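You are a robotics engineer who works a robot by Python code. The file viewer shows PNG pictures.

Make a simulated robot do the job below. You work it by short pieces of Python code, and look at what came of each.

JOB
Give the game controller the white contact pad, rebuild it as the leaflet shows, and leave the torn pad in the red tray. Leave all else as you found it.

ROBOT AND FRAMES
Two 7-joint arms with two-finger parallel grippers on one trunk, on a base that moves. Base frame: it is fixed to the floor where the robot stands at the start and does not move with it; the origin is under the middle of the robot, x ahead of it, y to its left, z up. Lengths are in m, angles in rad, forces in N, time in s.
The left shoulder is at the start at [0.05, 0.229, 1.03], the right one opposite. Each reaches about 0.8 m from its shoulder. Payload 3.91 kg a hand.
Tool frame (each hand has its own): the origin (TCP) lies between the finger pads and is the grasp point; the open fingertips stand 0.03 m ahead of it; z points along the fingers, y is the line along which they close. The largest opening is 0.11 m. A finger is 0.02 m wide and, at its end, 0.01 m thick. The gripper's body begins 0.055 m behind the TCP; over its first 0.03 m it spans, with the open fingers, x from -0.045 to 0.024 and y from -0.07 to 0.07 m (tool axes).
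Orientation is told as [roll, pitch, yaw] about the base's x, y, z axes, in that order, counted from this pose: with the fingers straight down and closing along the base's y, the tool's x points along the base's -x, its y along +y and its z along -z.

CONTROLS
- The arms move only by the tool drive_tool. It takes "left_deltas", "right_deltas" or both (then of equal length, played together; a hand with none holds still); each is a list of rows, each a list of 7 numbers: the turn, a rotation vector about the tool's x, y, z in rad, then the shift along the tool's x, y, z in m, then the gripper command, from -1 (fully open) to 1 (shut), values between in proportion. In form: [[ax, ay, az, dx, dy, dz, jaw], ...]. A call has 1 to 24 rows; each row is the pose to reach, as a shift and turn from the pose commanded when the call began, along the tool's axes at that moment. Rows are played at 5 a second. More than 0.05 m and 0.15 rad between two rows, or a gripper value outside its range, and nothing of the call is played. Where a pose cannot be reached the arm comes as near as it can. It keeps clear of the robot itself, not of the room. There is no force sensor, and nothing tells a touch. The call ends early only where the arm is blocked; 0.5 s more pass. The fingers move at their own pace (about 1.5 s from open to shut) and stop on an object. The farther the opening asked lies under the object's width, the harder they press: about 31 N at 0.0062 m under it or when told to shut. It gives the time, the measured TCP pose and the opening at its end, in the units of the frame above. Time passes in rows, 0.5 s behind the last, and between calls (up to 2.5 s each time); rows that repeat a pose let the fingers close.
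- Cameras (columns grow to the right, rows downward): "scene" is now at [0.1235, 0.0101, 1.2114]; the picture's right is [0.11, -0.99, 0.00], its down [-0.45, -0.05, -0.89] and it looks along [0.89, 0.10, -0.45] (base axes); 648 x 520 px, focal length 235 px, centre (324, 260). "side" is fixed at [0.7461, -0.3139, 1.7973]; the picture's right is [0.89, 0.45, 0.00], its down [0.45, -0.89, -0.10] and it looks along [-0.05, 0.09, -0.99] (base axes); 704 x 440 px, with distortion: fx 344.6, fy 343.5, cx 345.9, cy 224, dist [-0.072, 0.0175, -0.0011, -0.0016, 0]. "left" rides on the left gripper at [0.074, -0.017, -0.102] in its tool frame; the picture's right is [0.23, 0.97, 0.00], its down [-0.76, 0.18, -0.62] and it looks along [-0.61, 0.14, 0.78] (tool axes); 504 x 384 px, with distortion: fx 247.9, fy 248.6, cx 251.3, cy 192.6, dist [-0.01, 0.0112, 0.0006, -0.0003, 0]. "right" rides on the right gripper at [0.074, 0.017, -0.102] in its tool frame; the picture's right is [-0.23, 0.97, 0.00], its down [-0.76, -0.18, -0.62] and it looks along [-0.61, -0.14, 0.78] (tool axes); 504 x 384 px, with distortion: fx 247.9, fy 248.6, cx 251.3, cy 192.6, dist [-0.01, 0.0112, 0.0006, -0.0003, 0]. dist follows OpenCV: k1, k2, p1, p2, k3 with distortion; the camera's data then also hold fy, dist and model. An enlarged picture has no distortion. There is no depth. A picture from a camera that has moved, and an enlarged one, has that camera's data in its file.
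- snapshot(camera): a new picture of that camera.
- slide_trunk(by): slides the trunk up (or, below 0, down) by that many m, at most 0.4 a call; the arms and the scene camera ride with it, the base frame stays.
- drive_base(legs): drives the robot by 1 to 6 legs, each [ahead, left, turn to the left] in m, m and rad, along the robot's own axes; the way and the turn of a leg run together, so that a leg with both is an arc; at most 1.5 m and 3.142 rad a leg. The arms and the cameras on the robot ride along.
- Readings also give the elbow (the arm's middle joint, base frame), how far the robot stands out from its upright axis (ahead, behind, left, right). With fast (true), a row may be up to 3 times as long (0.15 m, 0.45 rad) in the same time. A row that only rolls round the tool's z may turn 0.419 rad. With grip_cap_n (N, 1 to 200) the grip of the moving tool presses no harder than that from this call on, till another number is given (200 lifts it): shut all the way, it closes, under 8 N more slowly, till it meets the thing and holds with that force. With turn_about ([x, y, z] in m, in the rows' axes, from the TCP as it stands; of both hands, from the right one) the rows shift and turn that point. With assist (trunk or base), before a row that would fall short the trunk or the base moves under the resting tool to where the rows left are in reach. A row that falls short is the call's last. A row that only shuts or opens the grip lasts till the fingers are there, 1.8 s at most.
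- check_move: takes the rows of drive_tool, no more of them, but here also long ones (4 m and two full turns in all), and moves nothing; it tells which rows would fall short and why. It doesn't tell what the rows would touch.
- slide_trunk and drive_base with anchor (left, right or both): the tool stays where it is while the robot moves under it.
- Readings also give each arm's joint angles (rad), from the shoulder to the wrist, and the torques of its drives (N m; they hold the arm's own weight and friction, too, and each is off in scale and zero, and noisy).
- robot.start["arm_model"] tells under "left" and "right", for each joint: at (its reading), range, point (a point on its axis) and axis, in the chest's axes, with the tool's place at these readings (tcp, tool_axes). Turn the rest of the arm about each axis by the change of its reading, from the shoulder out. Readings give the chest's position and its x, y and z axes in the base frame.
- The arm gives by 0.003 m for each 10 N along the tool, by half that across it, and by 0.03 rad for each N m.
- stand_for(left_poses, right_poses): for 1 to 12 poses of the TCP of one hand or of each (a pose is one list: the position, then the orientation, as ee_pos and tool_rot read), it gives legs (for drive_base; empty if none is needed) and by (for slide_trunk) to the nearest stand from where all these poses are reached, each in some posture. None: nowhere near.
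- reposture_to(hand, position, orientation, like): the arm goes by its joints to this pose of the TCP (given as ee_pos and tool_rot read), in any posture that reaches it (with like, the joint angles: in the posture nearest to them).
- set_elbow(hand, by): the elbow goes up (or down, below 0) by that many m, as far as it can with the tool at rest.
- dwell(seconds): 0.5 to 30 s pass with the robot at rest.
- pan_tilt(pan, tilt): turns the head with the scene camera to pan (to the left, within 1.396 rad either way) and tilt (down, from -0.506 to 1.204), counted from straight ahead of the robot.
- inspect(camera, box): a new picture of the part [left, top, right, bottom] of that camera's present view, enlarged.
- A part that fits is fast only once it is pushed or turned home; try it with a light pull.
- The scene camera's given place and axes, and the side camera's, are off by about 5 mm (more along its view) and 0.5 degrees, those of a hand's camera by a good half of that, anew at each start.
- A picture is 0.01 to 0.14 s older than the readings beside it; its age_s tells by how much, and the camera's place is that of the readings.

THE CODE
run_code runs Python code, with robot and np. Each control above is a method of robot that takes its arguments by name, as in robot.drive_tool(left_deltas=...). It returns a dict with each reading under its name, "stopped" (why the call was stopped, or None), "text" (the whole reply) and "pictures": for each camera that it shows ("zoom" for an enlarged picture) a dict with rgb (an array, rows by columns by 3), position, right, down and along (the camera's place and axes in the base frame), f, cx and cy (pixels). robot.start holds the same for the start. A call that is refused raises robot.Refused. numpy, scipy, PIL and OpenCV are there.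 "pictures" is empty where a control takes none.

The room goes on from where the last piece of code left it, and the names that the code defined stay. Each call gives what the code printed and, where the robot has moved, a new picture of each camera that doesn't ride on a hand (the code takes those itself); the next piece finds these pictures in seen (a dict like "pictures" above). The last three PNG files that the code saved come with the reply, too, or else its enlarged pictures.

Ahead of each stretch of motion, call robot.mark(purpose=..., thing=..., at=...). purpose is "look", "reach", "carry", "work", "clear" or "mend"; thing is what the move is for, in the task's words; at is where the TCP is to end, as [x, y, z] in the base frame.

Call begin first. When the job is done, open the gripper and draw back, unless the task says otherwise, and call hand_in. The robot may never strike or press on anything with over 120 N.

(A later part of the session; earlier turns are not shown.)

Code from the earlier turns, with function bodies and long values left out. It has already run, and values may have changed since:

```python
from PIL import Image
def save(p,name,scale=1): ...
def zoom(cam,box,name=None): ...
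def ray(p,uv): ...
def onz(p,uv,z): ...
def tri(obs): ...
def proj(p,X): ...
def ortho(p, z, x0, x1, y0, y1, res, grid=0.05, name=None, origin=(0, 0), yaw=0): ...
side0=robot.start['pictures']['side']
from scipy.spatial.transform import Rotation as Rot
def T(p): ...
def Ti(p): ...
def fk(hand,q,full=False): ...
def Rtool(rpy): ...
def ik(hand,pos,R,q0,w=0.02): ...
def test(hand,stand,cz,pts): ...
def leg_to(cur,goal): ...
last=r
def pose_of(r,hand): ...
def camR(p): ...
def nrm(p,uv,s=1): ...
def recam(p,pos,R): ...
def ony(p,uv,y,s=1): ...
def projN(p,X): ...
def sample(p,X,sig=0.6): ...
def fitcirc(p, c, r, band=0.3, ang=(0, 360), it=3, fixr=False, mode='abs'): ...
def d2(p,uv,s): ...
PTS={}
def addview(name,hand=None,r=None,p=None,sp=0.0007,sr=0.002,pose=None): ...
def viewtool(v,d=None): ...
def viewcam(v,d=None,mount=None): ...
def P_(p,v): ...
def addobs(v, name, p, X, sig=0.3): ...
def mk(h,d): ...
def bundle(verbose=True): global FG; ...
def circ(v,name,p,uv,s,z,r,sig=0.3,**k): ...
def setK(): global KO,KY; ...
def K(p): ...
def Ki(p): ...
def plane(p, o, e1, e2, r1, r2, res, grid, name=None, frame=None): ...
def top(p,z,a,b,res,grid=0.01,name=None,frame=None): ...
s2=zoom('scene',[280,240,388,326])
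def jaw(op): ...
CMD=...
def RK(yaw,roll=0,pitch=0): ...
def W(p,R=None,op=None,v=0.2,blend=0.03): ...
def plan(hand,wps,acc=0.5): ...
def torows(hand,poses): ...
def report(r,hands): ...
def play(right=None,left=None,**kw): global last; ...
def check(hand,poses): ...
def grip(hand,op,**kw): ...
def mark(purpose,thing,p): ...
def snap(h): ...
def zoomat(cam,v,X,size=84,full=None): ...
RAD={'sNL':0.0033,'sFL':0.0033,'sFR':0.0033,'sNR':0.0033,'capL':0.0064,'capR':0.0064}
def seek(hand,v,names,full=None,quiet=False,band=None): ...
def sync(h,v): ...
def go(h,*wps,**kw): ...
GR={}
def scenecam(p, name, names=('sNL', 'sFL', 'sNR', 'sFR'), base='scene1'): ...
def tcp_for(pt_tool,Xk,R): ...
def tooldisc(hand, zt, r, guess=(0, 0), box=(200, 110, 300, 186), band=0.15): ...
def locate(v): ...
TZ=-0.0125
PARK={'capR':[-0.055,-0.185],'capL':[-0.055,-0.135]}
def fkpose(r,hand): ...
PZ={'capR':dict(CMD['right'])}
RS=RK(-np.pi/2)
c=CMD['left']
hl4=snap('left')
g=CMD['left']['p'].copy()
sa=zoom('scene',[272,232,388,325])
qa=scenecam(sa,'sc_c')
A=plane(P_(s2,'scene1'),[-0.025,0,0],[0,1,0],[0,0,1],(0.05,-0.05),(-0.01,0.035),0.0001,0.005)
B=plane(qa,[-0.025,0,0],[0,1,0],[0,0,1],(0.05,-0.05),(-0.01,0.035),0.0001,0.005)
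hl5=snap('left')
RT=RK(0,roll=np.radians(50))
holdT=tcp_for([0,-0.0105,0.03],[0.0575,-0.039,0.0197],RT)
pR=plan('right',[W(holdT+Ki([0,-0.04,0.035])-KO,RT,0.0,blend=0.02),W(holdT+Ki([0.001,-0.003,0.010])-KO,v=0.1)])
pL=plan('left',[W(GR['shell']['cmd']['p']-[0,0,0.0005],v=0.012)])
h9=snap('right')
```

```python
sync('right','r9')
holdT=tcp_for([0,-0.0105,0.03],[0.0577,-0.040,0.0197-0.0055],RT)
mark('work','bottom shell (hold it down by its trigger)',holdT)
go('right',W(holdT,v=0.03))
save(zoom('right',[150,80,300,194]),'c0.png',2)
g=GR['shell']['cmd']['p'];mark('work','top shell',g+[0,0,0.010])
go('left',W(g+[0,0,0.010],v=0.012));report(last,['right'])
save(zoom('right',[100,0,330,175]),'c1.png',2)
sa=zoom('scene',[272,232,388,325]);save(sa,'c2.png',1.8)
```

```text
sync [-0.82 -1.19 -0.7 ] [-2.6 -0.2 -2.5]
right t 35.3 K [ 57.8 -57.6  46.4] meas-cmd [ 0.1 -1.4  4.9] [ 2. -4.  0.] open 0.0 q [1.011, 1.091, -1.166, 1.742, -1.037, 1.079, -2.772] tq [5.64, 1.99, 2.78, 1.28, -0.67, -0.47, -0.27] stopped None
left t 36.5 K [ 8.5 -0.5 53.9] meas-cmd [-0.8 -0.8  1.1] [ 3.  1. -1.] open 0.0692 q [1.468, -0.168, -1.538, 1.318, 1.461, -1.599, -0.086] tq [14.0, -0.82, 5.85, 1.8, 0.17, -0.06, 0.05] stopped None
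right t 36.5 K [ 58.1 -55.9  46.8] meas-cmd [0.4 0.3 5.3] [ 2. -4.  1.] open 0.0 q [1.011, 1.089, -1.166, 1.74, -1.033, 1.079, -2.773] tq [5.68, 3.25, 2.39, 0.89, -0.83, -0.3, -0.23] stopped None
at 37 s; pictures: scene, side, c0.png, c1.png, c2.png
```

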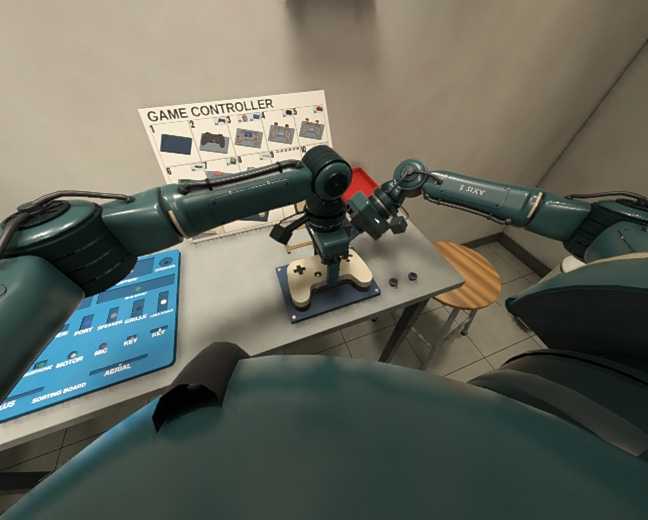

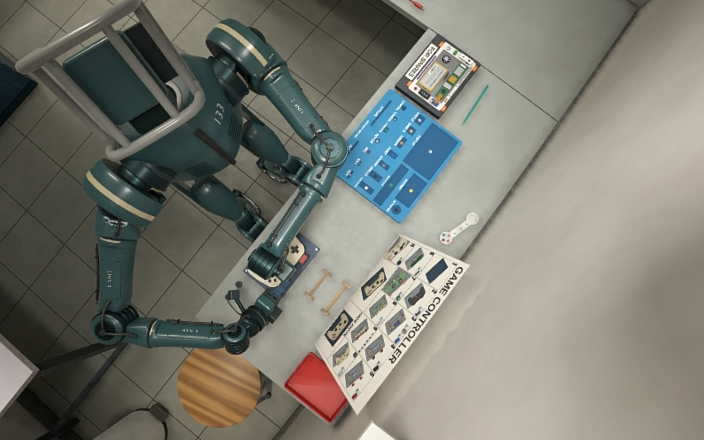

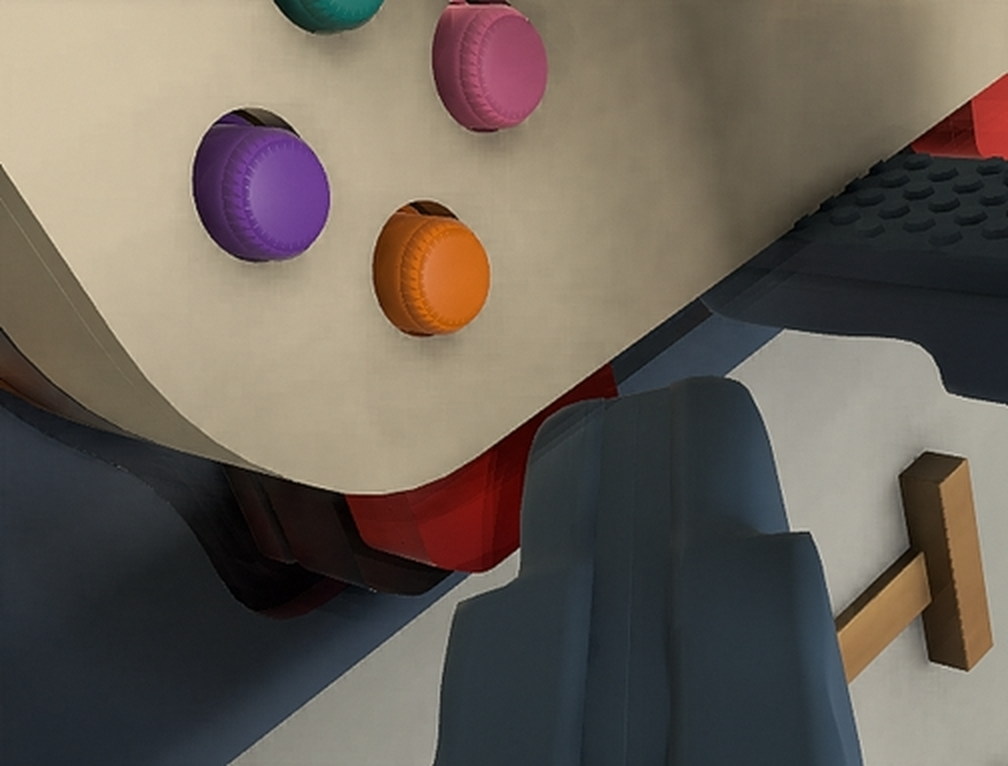

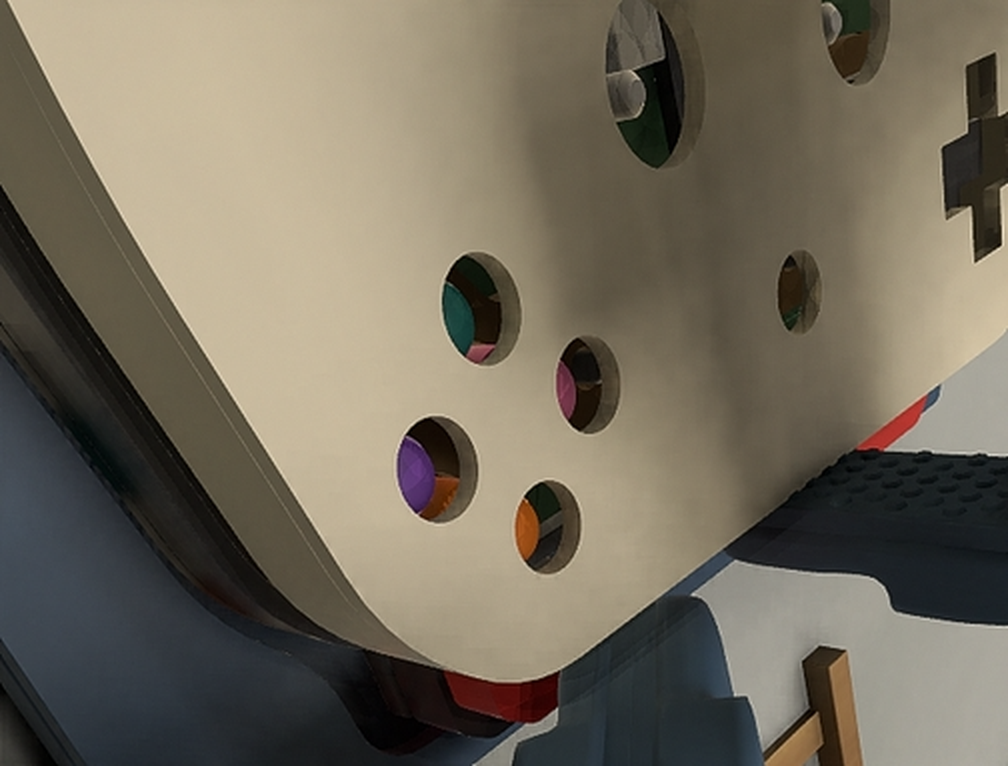

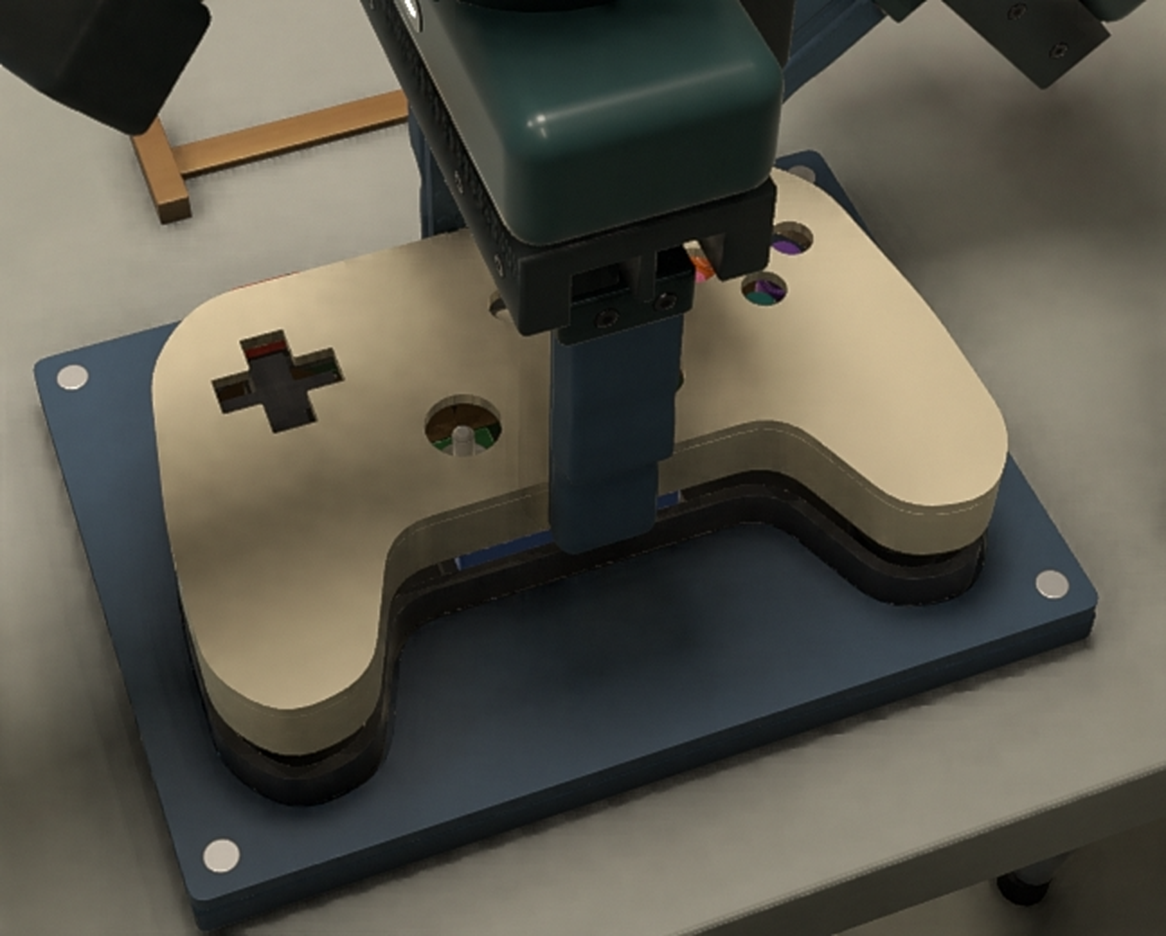

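```python
o=top(P_(side0,'side'),TZ,(-0.11,0.15),(0.05,0.35),0.0005,0.02,'c2.png')
g=K(CMD['left']['p']);PARK['shell']=[g[0],0.197]
pl=Ki([*PARK['shell'],0.0428-0.0215])
pL=plan('left',[W(Ki([g[0],g[1],0.098]),v=0.1,blend=0.014),W(Ki([*PARK['shell'],0.09]),blend=0.025),W(pl+[0,0,0.008],v=0.12,blend=0),W(pl+[0,0,0.003],v=0.03)])
c=CMD['right']
pR=[(c['p'],c['R'],c['op'])]*5+plan('right',[W(c['p']+Ki([0.002,-0.004,0.025])-KO,v=0.08,blend=0.012),W(Ki([0.01,-0.075,0.095]),RK(0),0.02)])
print(len(pL),len(pR))
mark('carry','top shell',pl)
play(left=pL,right=pR)
addview('r10','right',last);h10=snap('right');save(h10,'c0.png',2)
sa=zoom('scene',[170,232,390,345]);save(sa,'c1.png',1.8)
```

```text
12 15
right t 40.6 K [ 10.2 -73.8  95.1] meas-cmd [0.2 1.2 0.1] [ 4.  2. -2.] open 0.0198 q [1.443, 0.946, -1.36, 2.058, -1.583, 1.7, -2.039] tq [8.8, 0.85, 4.98, 1.13, -0.03, -0.12, -0.16] stopped None
left t 40.6 K [  8.4 195.6  24.2] meas-cmd [-0.9 -1.4 -0.1] [ 3.  1. -1.] open 0.0692 q [1.401, 0.468, -1.553, 1.888, 1.41, -1.566, -0.148] tq [13.31, -0.13, 5.93, 1.81, 0.11, -0.02, 0.08] stopped None
at 41 s; pictures: scene, side, c2.png, c0.png, c1.png
```

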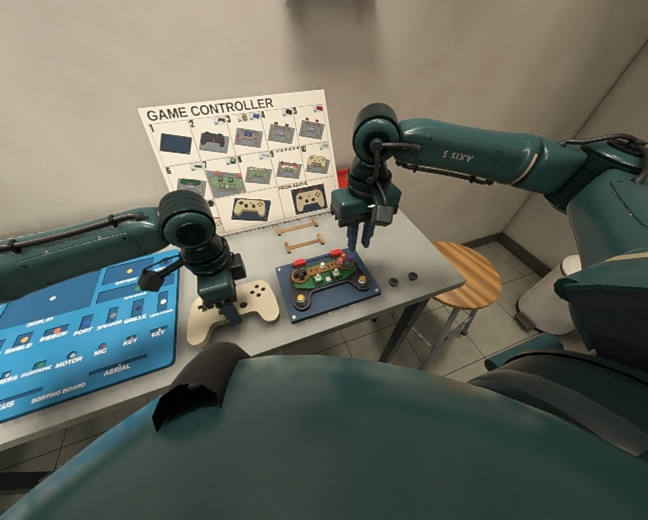

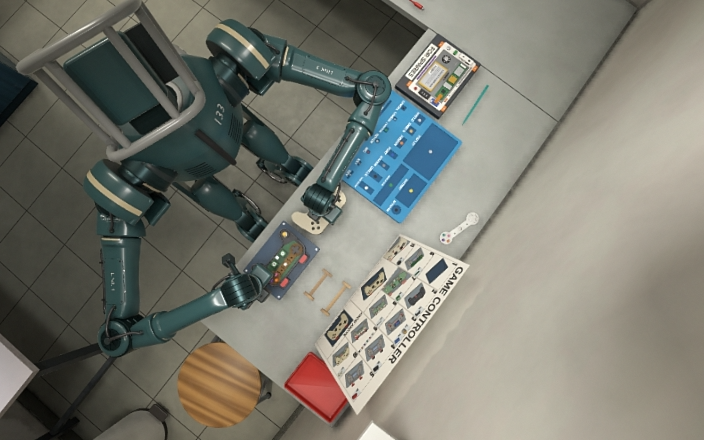

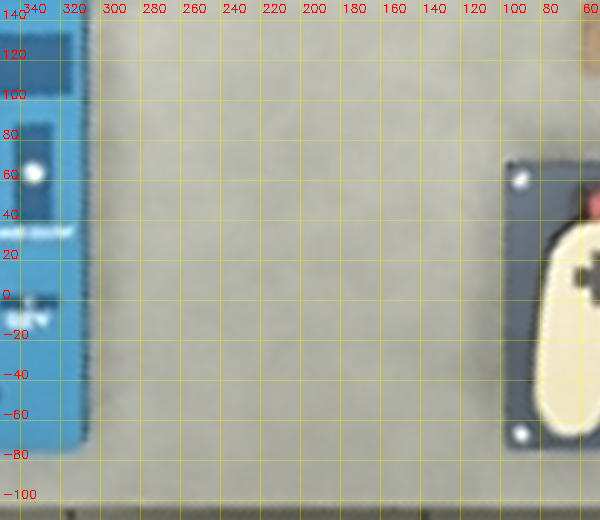

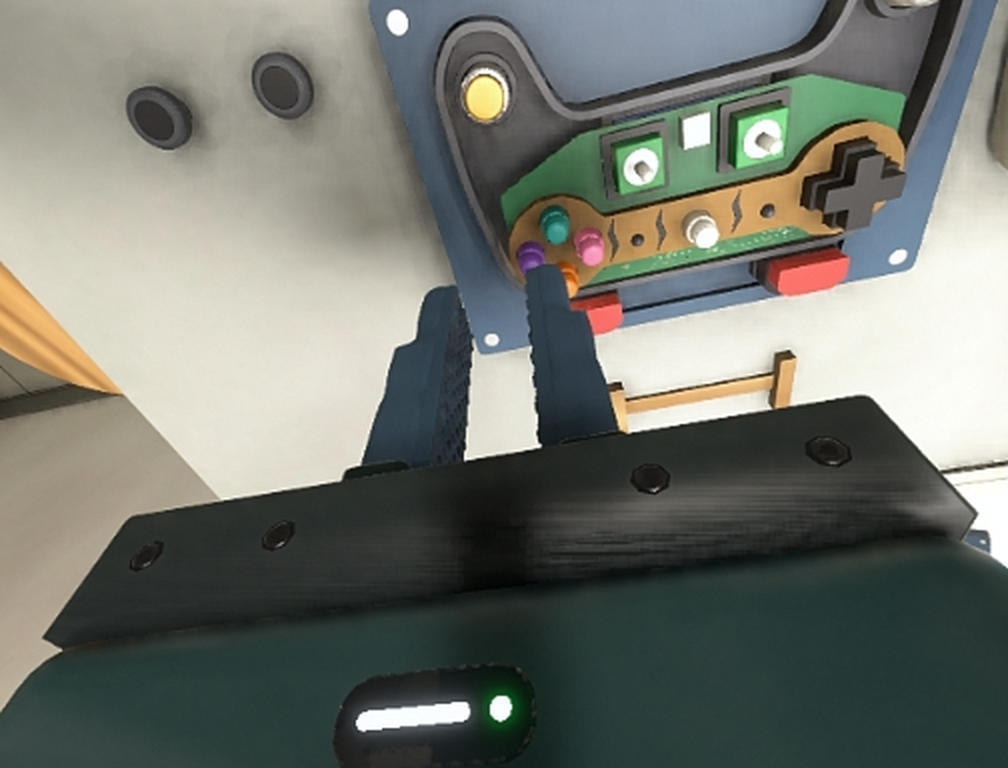

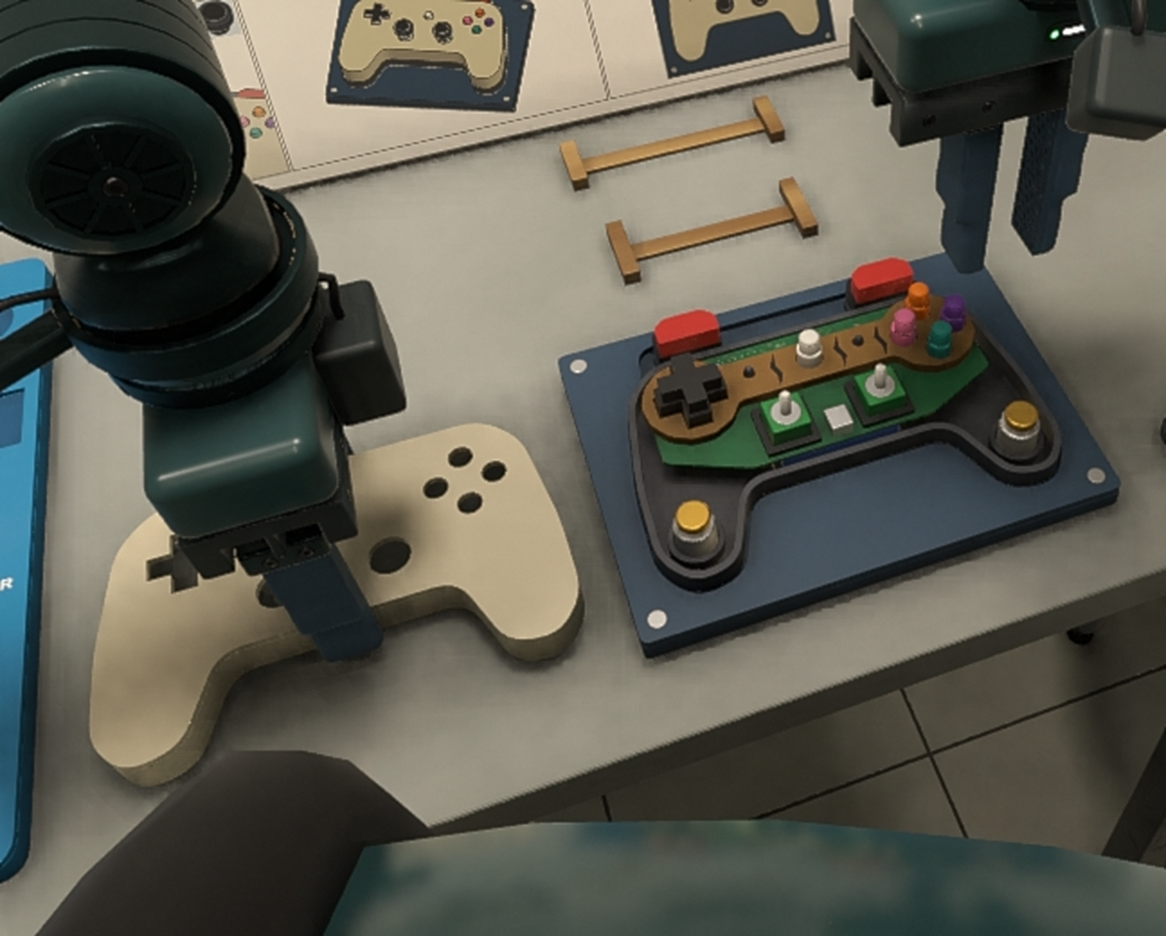

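```python
seek('right','r10',['sNR','sFR','sFL'],h10);locate('r10')
i1=zoom('right',[245,75,365,166]);save(i1,'c0.png',2)
i2=zoom('right',[350,40,470,131]);save(i2,'c1.png',2)
si=zoom('scene',[274,236,384,324]);qi=scenecam(si,'sc_d');save(si,'c2.png',2)
di=zoom('side',[250,222,322,294])
```

```text
r10 sNR [-0.7   0.15  0.  ] 3.3 1.0
r10 sFR [-0.41  0.44  0.  ] 3.35 1.0
r10 sFL [-0.82  0.58  0.  ] 3.38 0.99
r10 tool K [ 10.85 -74.22  94.73] vs cmd [ 0.85  0.78 -0.27] rot [ 4.2  1.4 -3.1] maxres 0.9
no sFR
at 41 s; pictures: c0.png, c1.png, c2.png
```

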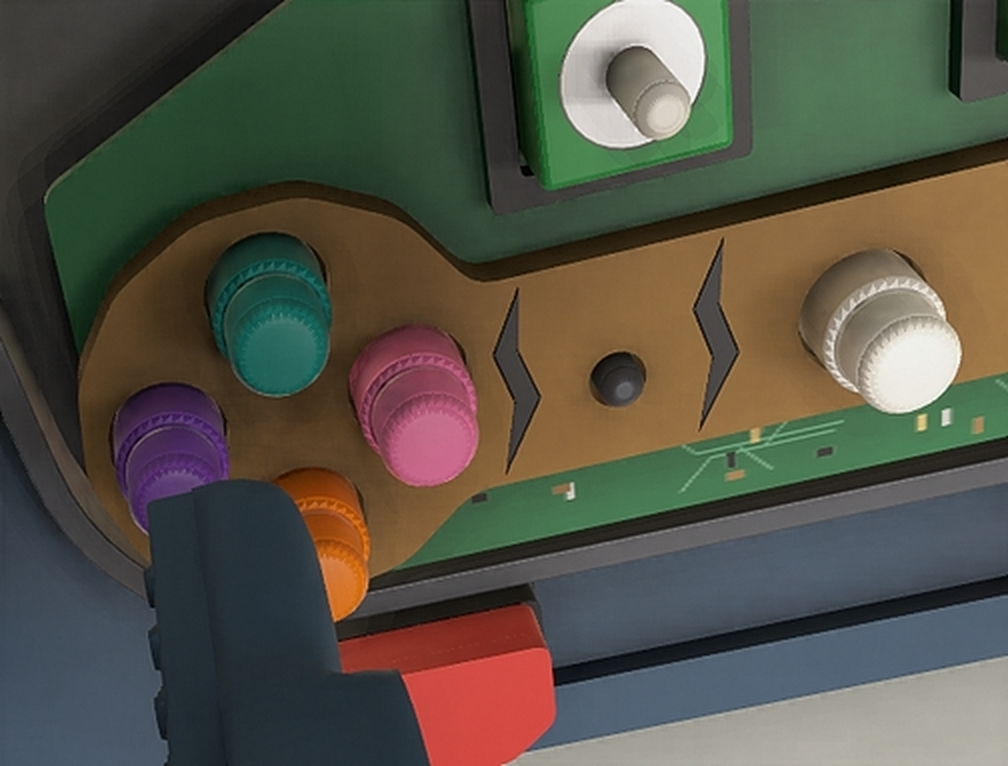

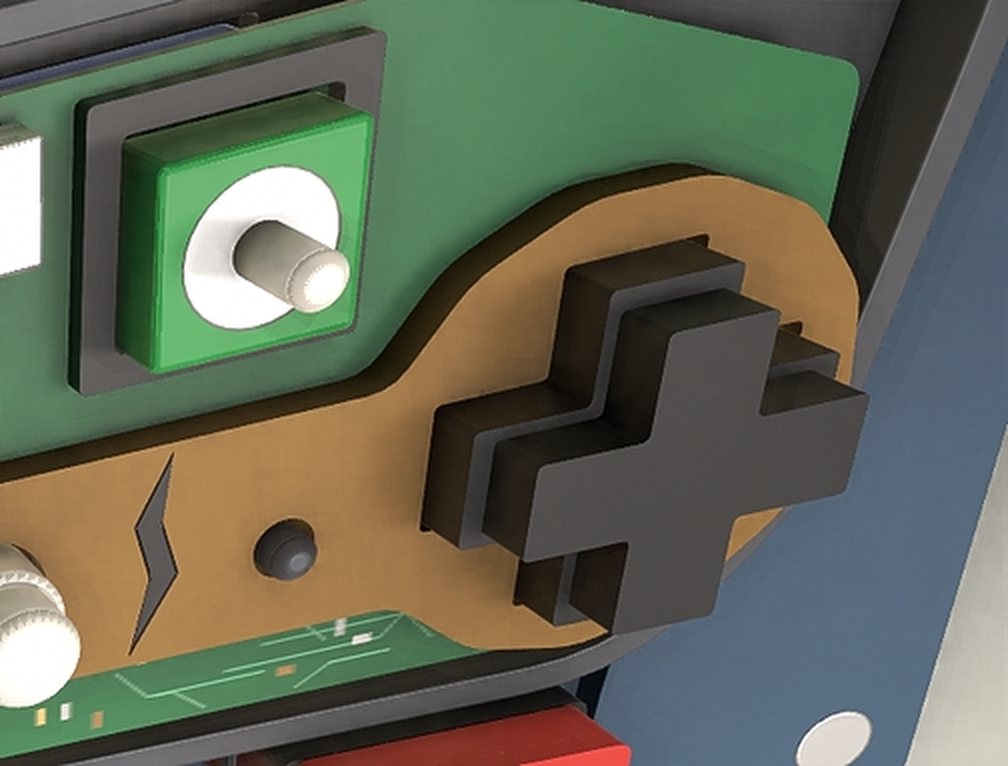

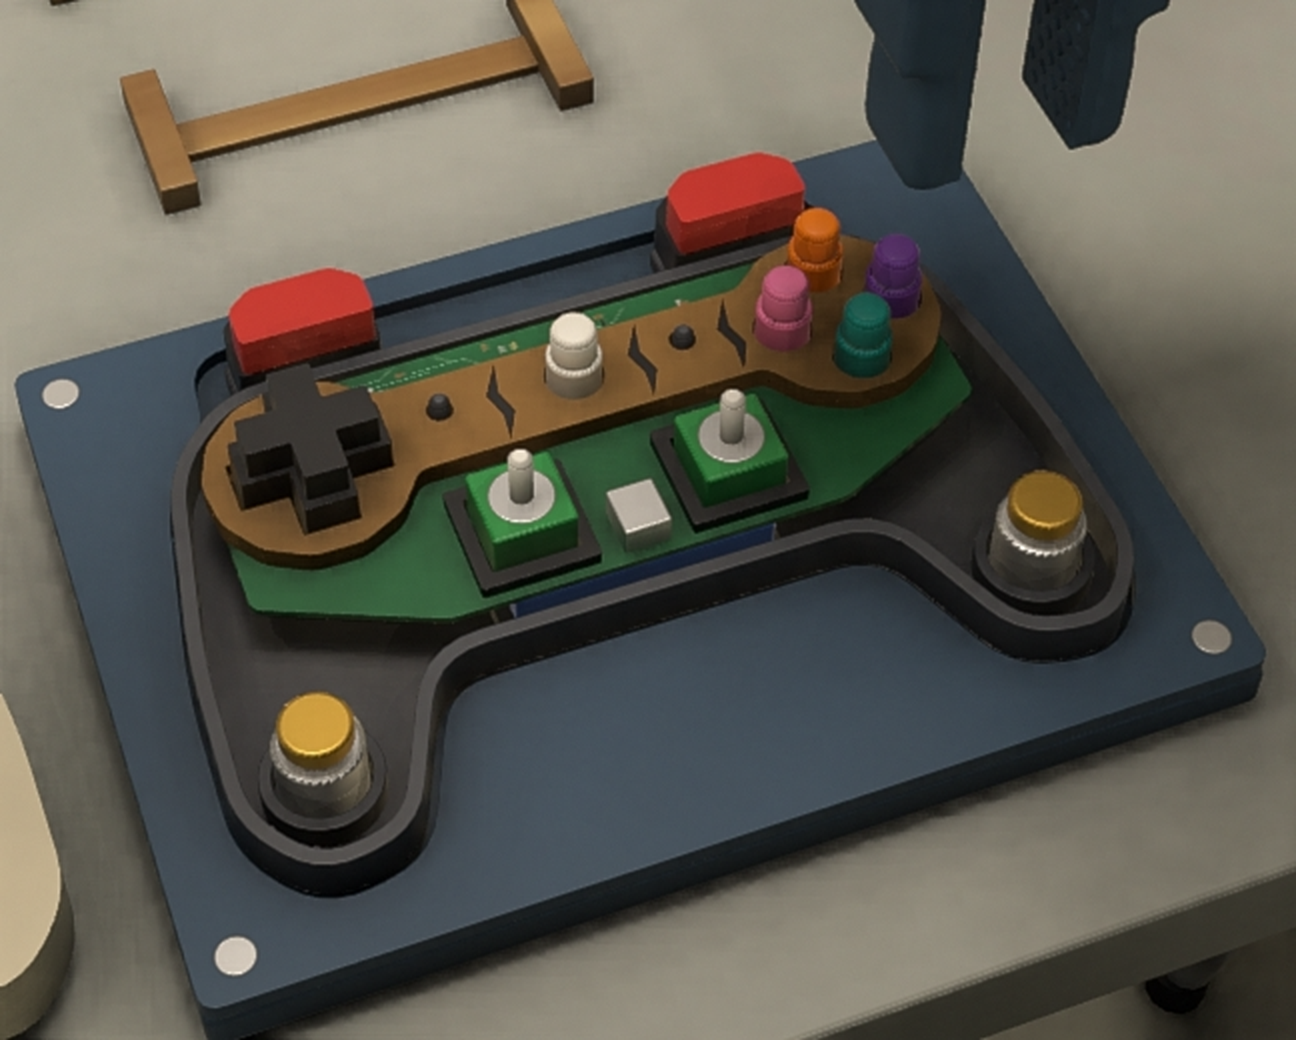

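```python
q1=P_(i1,'r10');q2=P_(i2,'r10')
for nm,q,a,b in [('white',q1,(909,365),(572,330)),('pink',q1,(430,441),(785,283)),('teal',q1,(277,352),(867,308)),('pinR',q1,(623,380),(681,331)),('stemR',q1,(664,110),(733,397)),
   ('pinL',q2,(294,559),(439,401)),('stemL',q2,(319,283),(519,456)),('dN1',q2,(668,334),(345,478)),('dN2',q2,(779,309),(302,488)),('dL1',q2,(867,393),(247,457)),('dL2',q2,(845,493),(235,427)),('dF1',q2,(712,615),(265,373)),('dF2',q2,(610,633),(308,363)),('dR1',q2,(521,562),(368,391)),('dR2',q2,(540,466),(380,421)),
   ('tear',q1,(724,238),(655,392)),('tear2',q1,(699,431),(634,327)),('tear3',q1,(518,288),(744,365)),('tear4',q2,(174,453),(511,437)),('tear5',q2,(131,655),(492,367)),('boardcorner',q1,(46,190),(972,389)),('boardcornerL',q2,(860,62),(250,609))]:
    X,e=tri([(q,d2(q,a,2)),(qi,d2(qi,b,2))]);print(nm,np.round(K(X)*1000,1),round(e[0]*1000,2))
top(P_(di,'side'),0.017,(-0.04,0.07),(-0.09,0.09),0.00016,0.01,'c0.png')
top(qi,0.017,(-0.04,0.07),(-0.09,0.09),0.00016,0.01,'c1.png');
```

```text
white [21.2  0.4 28. ] 0.22
pink [ 18.3 -40.3  28.2] 0.08
teal [  7.3 -51.9  28.5] 0.12
pinR [ 21.6 -21.4  18.2] 0.41
stemR [ -6.2 -19.8  32. ] 0.11
pinL [22.  26.2 17.9] 0.0
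stemL [-5.4 19.9 31.7] 0.23
dN1 [ 5.9 49.  26. ] 0.72
dN2 [ 5.8 56.7 26.7] 0.61
dL1 [13.7 64.  28.6] 0.19
dL2 [21.4 64.2 28.3] 0.52
dF1 [30.1 55.8 29.1] 0.14
dF2 [29.8 47.9 28.8] 0.13
dR1 [21.4 39.7 28. ] 0.55
dR2 [13.6 39.8 28.4] 0.34
tear [ 10.9 -11.9  16.9] 0.11
tear2 [ 29.2 -14.5  14.6] 0.31
tear3 [ 11.3 -29.8  16.7] 0.17
tear4 [11.  16.2 16. ] 0.02
tear5 [29.  13.8 14.7] 0.21
boardcorner [ -5.5 -68.9  12.5] 0.11
boardcornerL [-5.2 70.2 10.1] 0.3
at 41 s; pictures: c0.png, c1.png
```

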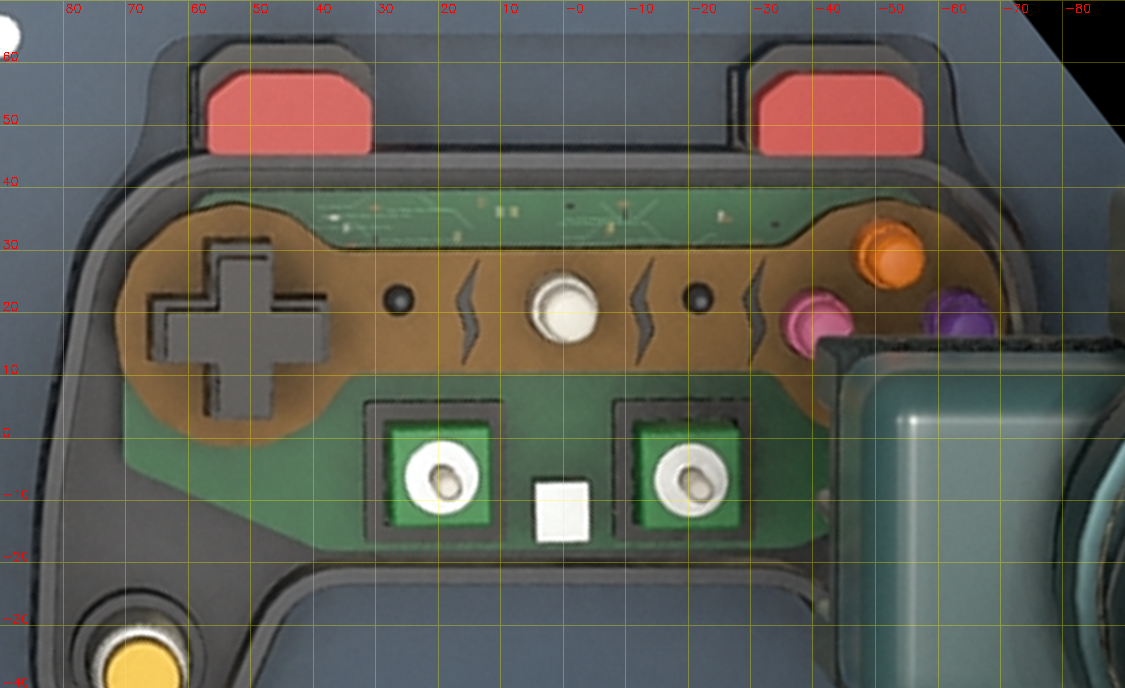

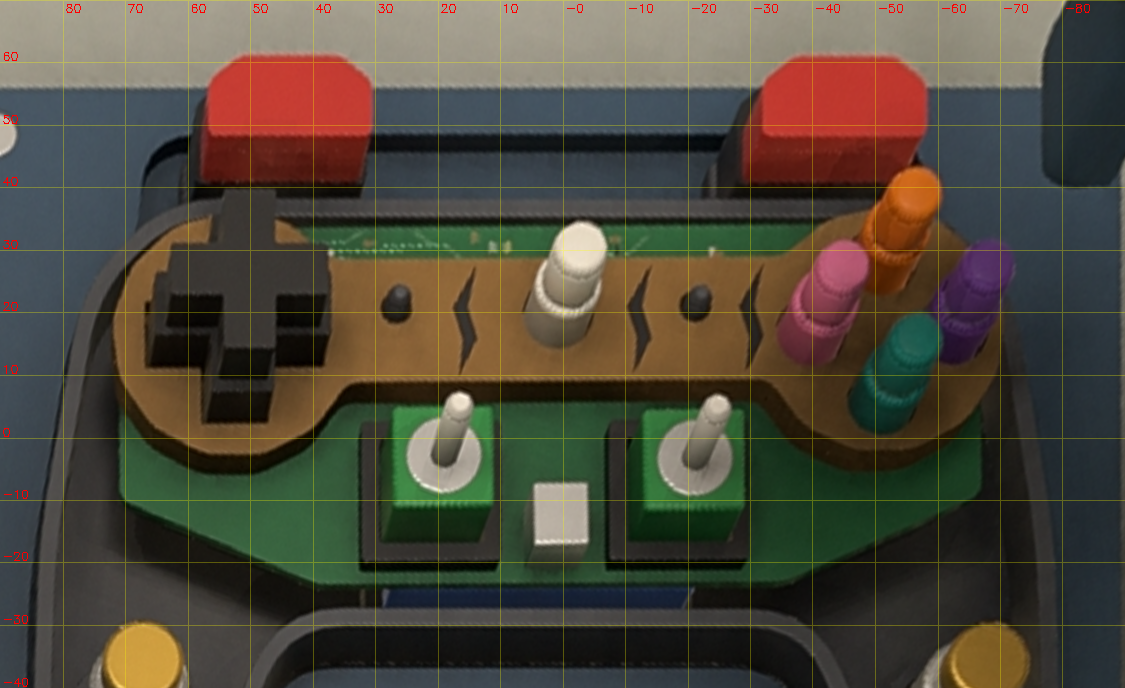

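```python
sync('right','r10')
pl=Ki([*PARK['shell'],0.0428-0.0225])
mark('carry','top shell',pl)
go('left',W(pl,v=0.015))
PZ['shell']=dict(CMD['left'])
mark('clear','top shell',pl+[0,0,0.07])
grip('left',0.082)
RS=RK(-np.pi/2)
pR=plan('right',[W(Ki([0.0203,-0.01,0.085]),RS,0.0245,blend=0.012),W(Ki([0.0203,0.0005,0.068]),v=0.08)]);check('right',pR)
mark('reach','torn pad',Ki([0.0203,0.0005,0.044]))
play(right=pR,left=plan('left',[W(pl+[0,0,0.075],v=0.1)]))
addview('r11','right',last);h11=snap('right');save(h11,'c0.png',2)
j1=zoom('right',[180,70,340,192]);save(j1,'c1.png',2)
sa=zoom('scene',[170,232,390,345]);save(sa,'c2.png',1.5)
```

```text
sync [ 0.85  0.78 -0.27] [ 4.2  1.4 -3.1]
left t 41.3 K [  8.6 196.3  20.8] meas-cmd [-0.7 -0.7  0.5] [ 3.  1. -1.] open 0.0692 q [1.396, 0.468, -1.557, 1.887, 1.405, -1.562, -0.148] tq [12.91, -0.67, 5.53, 1.88, 0.08, 0.06, 0.04] stopped None
left t 41.9 K [  8.6 196.3  20.6] meas-cmd [-0.7 -0.7  0.3] [ 3.  1. -1.] open 0.0822 q [1.396, 0.468, -1.557, 1.887, 1.403, -1.56, -0.15] tq [13.18, -0.45, 5.98, 1.74, 0.18, -0.1, 0.11] stopped None
every row is in reach
right t 45.9 K [20.6  0.4 68.9] meas-cmd [ 0.3 -0.1  0.9] [-2.  0.  1.] open 0.0243 q [1.401, 0.705, -1.4, 1.974, -1.667, 1.679, -0.321] tq [9.91, 0.76, 5.37, 1.16, -0.09, -0.23, -0.2] stopped None
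left t 45.9 K [  9.6 195.8  94.4] meas-cmd [ 0.3 -1.2 -0.9] [ 3.  1. -1.] open 0.0822 q [1.52, 0.466, -1.457, 1.899, 1.559, -1.674, -0.138] tq [12.98, -0.18, 5.58, 1.0, 0.15, -0.02, 0.05] stopped None
at 46 s; pictures: scene, side, c0.png, c1.png, c2.png
```

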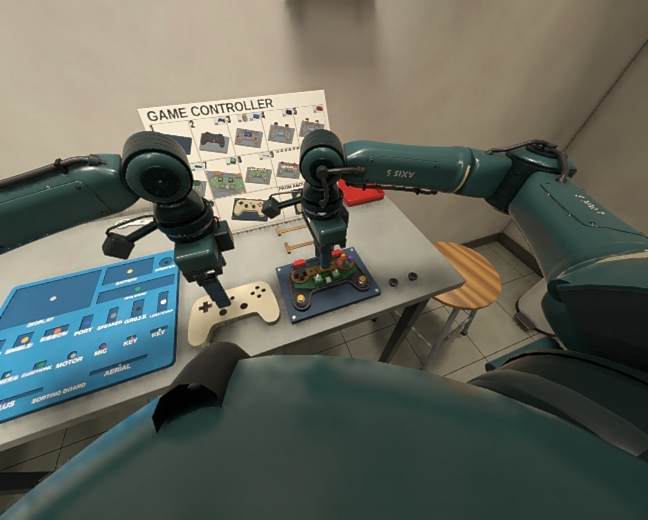

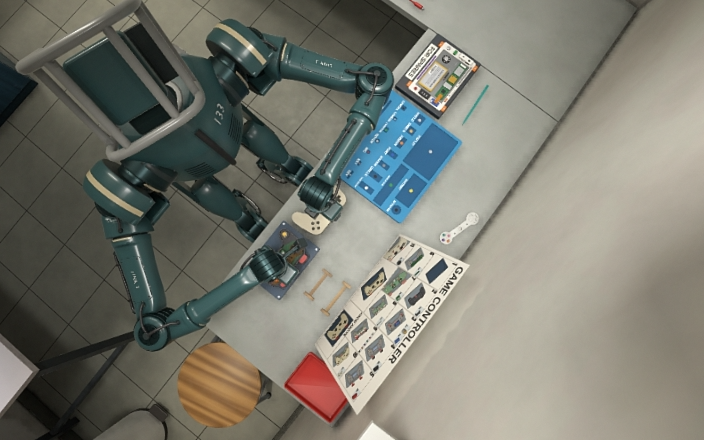

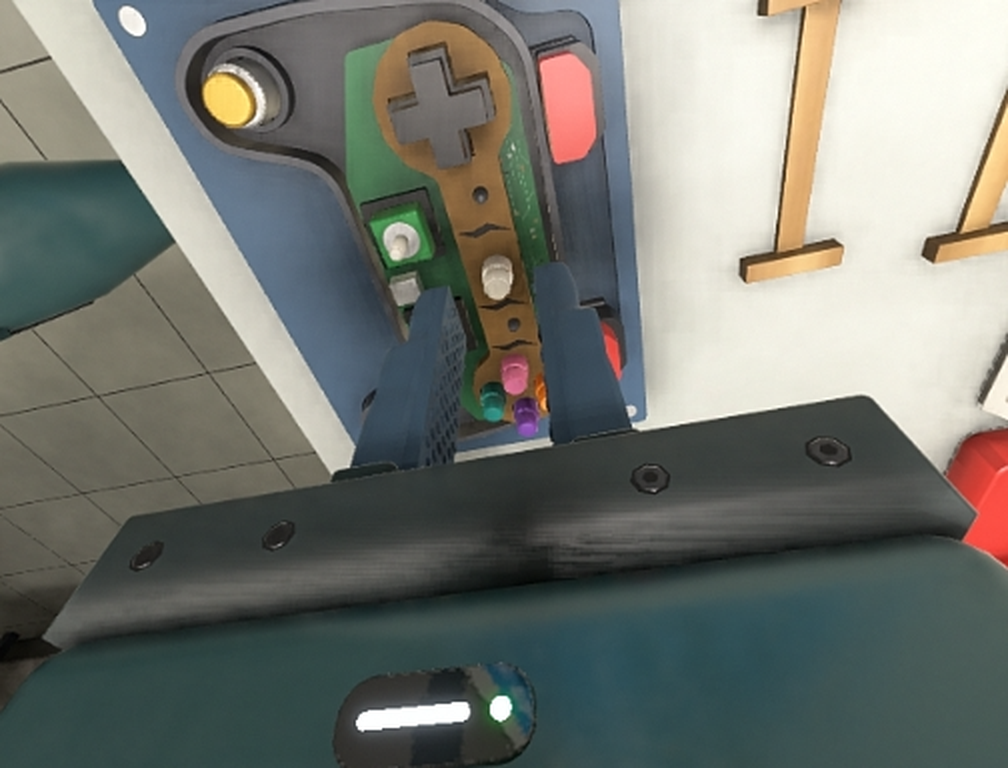

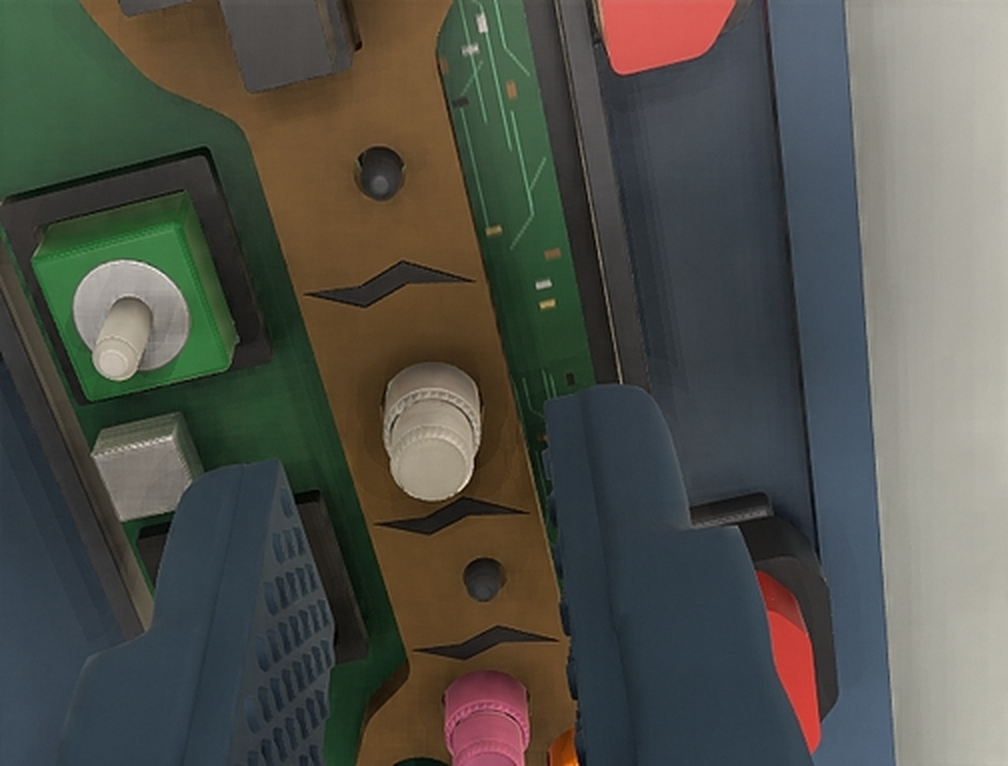

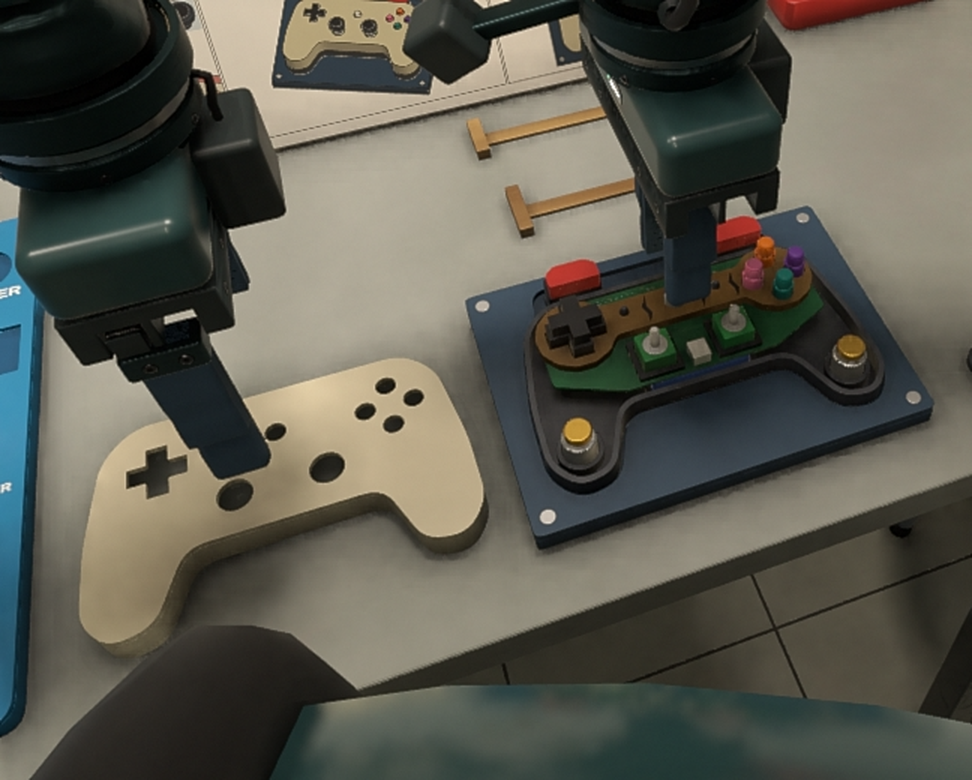

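```python
seek('right','r11',['sNL','sFR'],h11,band=0.5);locate('r11')
j2=zoom('right',[85,20,169,84]);j3=zoom('right',[170,85,254,149])
PTS['dL']=Ki([-0.006,0.02,0.0197]);PTS['dR']=Ki([-0.006,-0.02,0.0197]);RAD['dL']=RAD['dR']=0.0059
for v,p,n in [('r10',i2,'dL'),('r11',j3,'dL'),('sc_d',si,'dL'),('r10',i1,'dR'),('sc_d',si,'dR')]:
    q=P_(p,v);c,rr,med,inl=fitcirc(q,PTS[n],0.0059,band=0.2);print(v,n,K(c)*1000,rr,inl);addobs(v,n,q,c,0.5)
X,e=tri([(P_(j2,'r11'),projN(j2,onz(h11,(113.5,49),0.785))),(qi,d2(qi,(315,724),2))]);print(K(X),e)
PTS['mL']=X;RAD['mL']=0.006
for v,p,n in [('r11',j2,'mL'),('sc_d',si,'mL')]:
    q=P_(p,v);c,rr,med,inl=fitcirc(q,PTS[n],0.0058,band=0.2);print(v,n,K(c)*1000,rr,inl)
for n in ['sNL','sFL','sNR']:
    c,rr,med,inl=fitcirc(qi,PTS[n],0.0033);addobs('sc_d',n,qi,c,0.3)
def manual(v,n,p,uv,s,z,sig=0.7):
    q=P_(p,v);addobs(v,n,q,onz(q,d2(q,uv,s),KO[2]+z),sig)
for n,l in {'t1':[('r10',i1,(724,238)),('r11',j1,(374,523))],'t2':[('r10',i1,(699,431)),('r11',j1,(531,513))],'t3':[('r10',i1,(518,288)),('r11',j1,(413,650))],'t4':[('r10',i2,(174,453)),('r11',j1,(304,295))],'t5':[('r10',i2,(131,655)),('r11',j1,(477,281))],
            'pinL':[('r10',i2,(294,559)),('r11',j1,(381,182))],'pinR':[('r10',i1,(623,380)),('r11',j1,(484,588))]}.items():
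    for v,p,uv in l: manual(v,n,p,uv,2,0.016,1.0)
bundle();setK()
for n in PTS:print(n,np.round(K(PTS[n])*1000,2))
locate('r11')
top(P_(j1,'r11'),0.016,(-0.02,0.045),(-0.04,0.04),0.00008,0.005,'c0.png');
```

```text
r11 sNL [-1.01  0.39  0.  ] 3.31 1.0
r11 sFR [-0.64  0.8   0.  ] 3.39 0.71
r11 tool K [21.33 -0.03 68.98] vs cmd [ 1.03 -0.53  0.98] rot [-3.3 -0.4 -0.4] maxres 0.2
r10 dL [-5.2722 20.4181 19.7   ] 0.00583884861637411 0.9
r11 dL [-5.9586 19.408  19.7   ] 0.005860201717056039 0.9
sc_d dL [-4.62  19.668 19.7  ] 0.005898381727525354 0.8888888888888888
r10 dR [ -5.6758 -19.5528  19.7   ] 0.005831384033839133 0.8444444444444444
sc_d dR [ -5.0292 -20.2391  19.7   ] 0.005891810489798367 0.8444444444444444
[-0.0377  0.0678  0.0201] [0.0003474260017517313, 0.0003474260017517289]
r11 mL [-37.96    67.5042  20.1494] 0.005836135758191081 0.6888888888888889
sc_d mL [-37.6634  67.5636  20.1494] 0.005829049062173995 0.8888888888888888
mount R [-0.8336  0.9791 -2.7084 -4.4176  2.0577 -0.8627] L [ 2.5789 -0.5721 -1.2998 -3.0171 -2.0536  2.7499] FG [ 9.7877 30.1058  0.6464]
side [ 0.11 -2.79 -1.36 -3.14 -1.01  3.1 ]
scene1 [-2.85 -0.73 -2.14  1.43  1.18 -1.9 ]
r0 [ 0.49 -0.21 -0.81  0.74  0.38  0.55]
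r1 [-0.08 -0.16  0.64 -0.53 -0.09 -0.35]
r2 [-0.66  0.75 -0.72 -1.28  0.68  0.89]
r4 [-0.3   0.21 -0.41 -0.29  0.52  1.01]
l0 [-0.1  -0.34  0.13 -0.65  0.19  0.02]
l1 [ 0.32 -0.1   0.25  0.01 -0.28 -0.13]
r5 [-0.92  0.66  0.55  0.44  0.51  1.08]
r6 [ 0.77 -0.05  0.43  0.31 -0.15 -0.55]
r7 [ 0.08  0.05  0.08  1.03 -0.85  0.26]
l2 [ 0.47 -0.24  0.54 -0.44 -0.15 -0.59]
r8 [-0.52 -0.1  -0.66  0.26  0.31 -1.72]
sc_b [-2.94 -0.97 -2.24  1.94  0.93 -1.77]
l3 [-0.63  0.55 -0.32 -0.26 -0.47  2.41]
l4 [-0.39  0.46 -0.28  0.11  0.01 -1.56]
r9 [ 0.63 -0.57  1.04 -0.05  0.21 -0.44]
r10 [ 0.59 -0.39 -0.35  0.48  0.06 -1.07]
sc_d [-2.5  -0.51 -2.22  0.97  1.74 -2.19]
r11 [ 0.31 -0.38  0.05 -1.2  -0.47 -0.58]
bad []
fing [-0.3  0.3  0.1  0.2  0.1  0.   0.1 -0.8 -0.1  0.   0.2 -0.1 -0.7  0.5  0.3 -0.4  0.1  0.5  0.3 -0.  -0.3 -0.   0.2  0. ]
sNL [-62.84  89.94   0.03]
sFL [62.84 89.78  0.05]
sFR [ 62.85 -89.86   0.01]
sNR [-62.85 -89.87  -0.09]
capL [-5.91 20.06 40.93]
capR [ -5.96 -19.97  40.97]
hL [-6.25 20.14 26.23]
hR [ -6.58 -19.93  26.09]
dL [-5.63 19.89 21.  ]
dR [ -6.04 -19.8   21.03]
mL [-37.45  67.68  19.92]
t1 [ 11.32 -11.66  15.7 ]
t2 [ 29.08 -14.55  15.55]
t3 [ 11.5  -29.73  15.8 ]
t4 [11.08 16.21 15.86]
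t5 [28.87 13.52 15.69]
pinL [22.05 26.18 17.94]
pinR [ 21.64 -21.62  17.65]
r11 tool K [21.17 -0.05 68.76] vs cmd [ 0.7  -0.41  0.98] rot [-3.2 -0.1  0.7] maxres 1.5
at 46 s; pictures: c0.png
```

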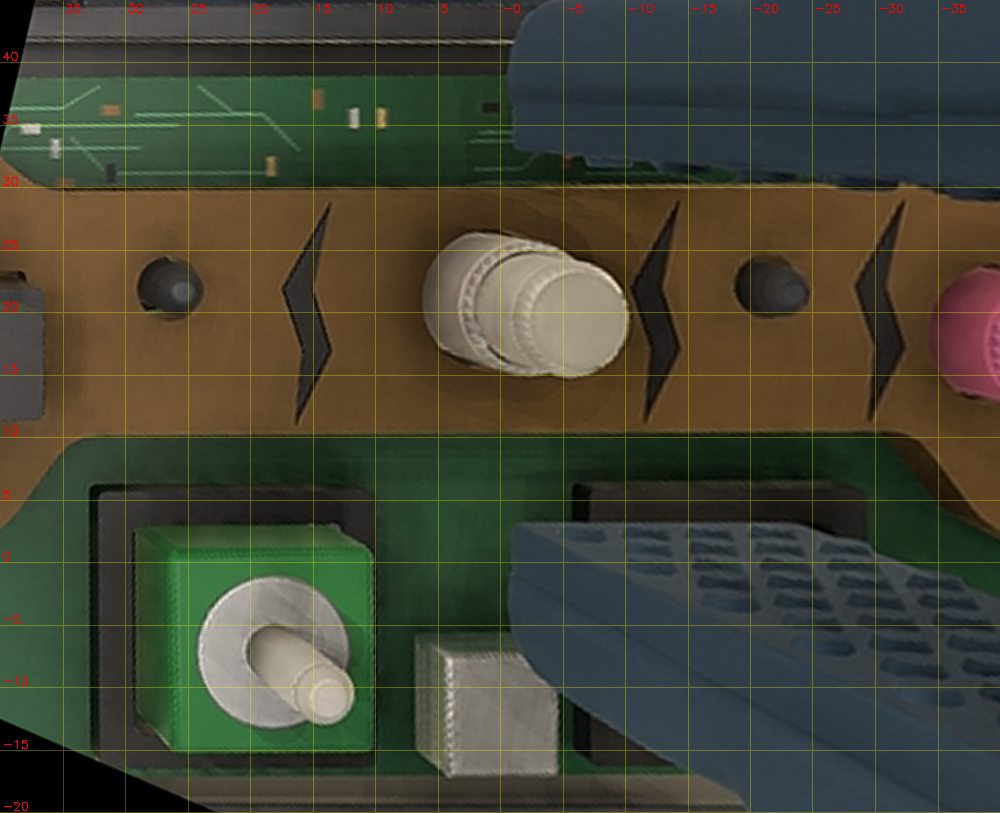

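```python
sync('right','r11')
go('right',W(Ki([0.0203,0.0001,0.054]),v=0.05,blend=0),W(Ki([0.0203,0.0001,0.0436]),v=0.02))
addview('r12','right',last);h12=snap('right');seek('right','r12',['sNL','dL'],h12);locate('r12')
j1=zoom('right',[180,90,320,197]);save(j1,'c0.png',2)
save(zoom('scene',[274,236,384,324]),'c1.png',1.5)
```

```text
sync [ 0.7  -0.41  0.98] [-3.2 -0.1  0.7]
right t 47.2 K [18.8  0.1 44. ] meas-cmd [-1.5 -0.   0.4] [-2.  0.  1.] open 0.0243 q [1.382, 0.709, -1.454, 1.976, -1.705, 1.623, -0.319] tq [9.98, 0.61, 4.91, 1.66, -0.16, -0.16, -0.2] stopped None
r12 sNL [-0.65 -0.26  0.  ] 3.3 1.0
r12 dL [-0.55 -0.27  0.  ] 5.82 0.87
r12 tool K [19.3   0.31 43.93] vs cmd [-1.    0.21  0.33] rot [-2.   0.1  0.6] maxres 0.1
at 47 s; pictures: scene, side, c0.png, c1.png
```

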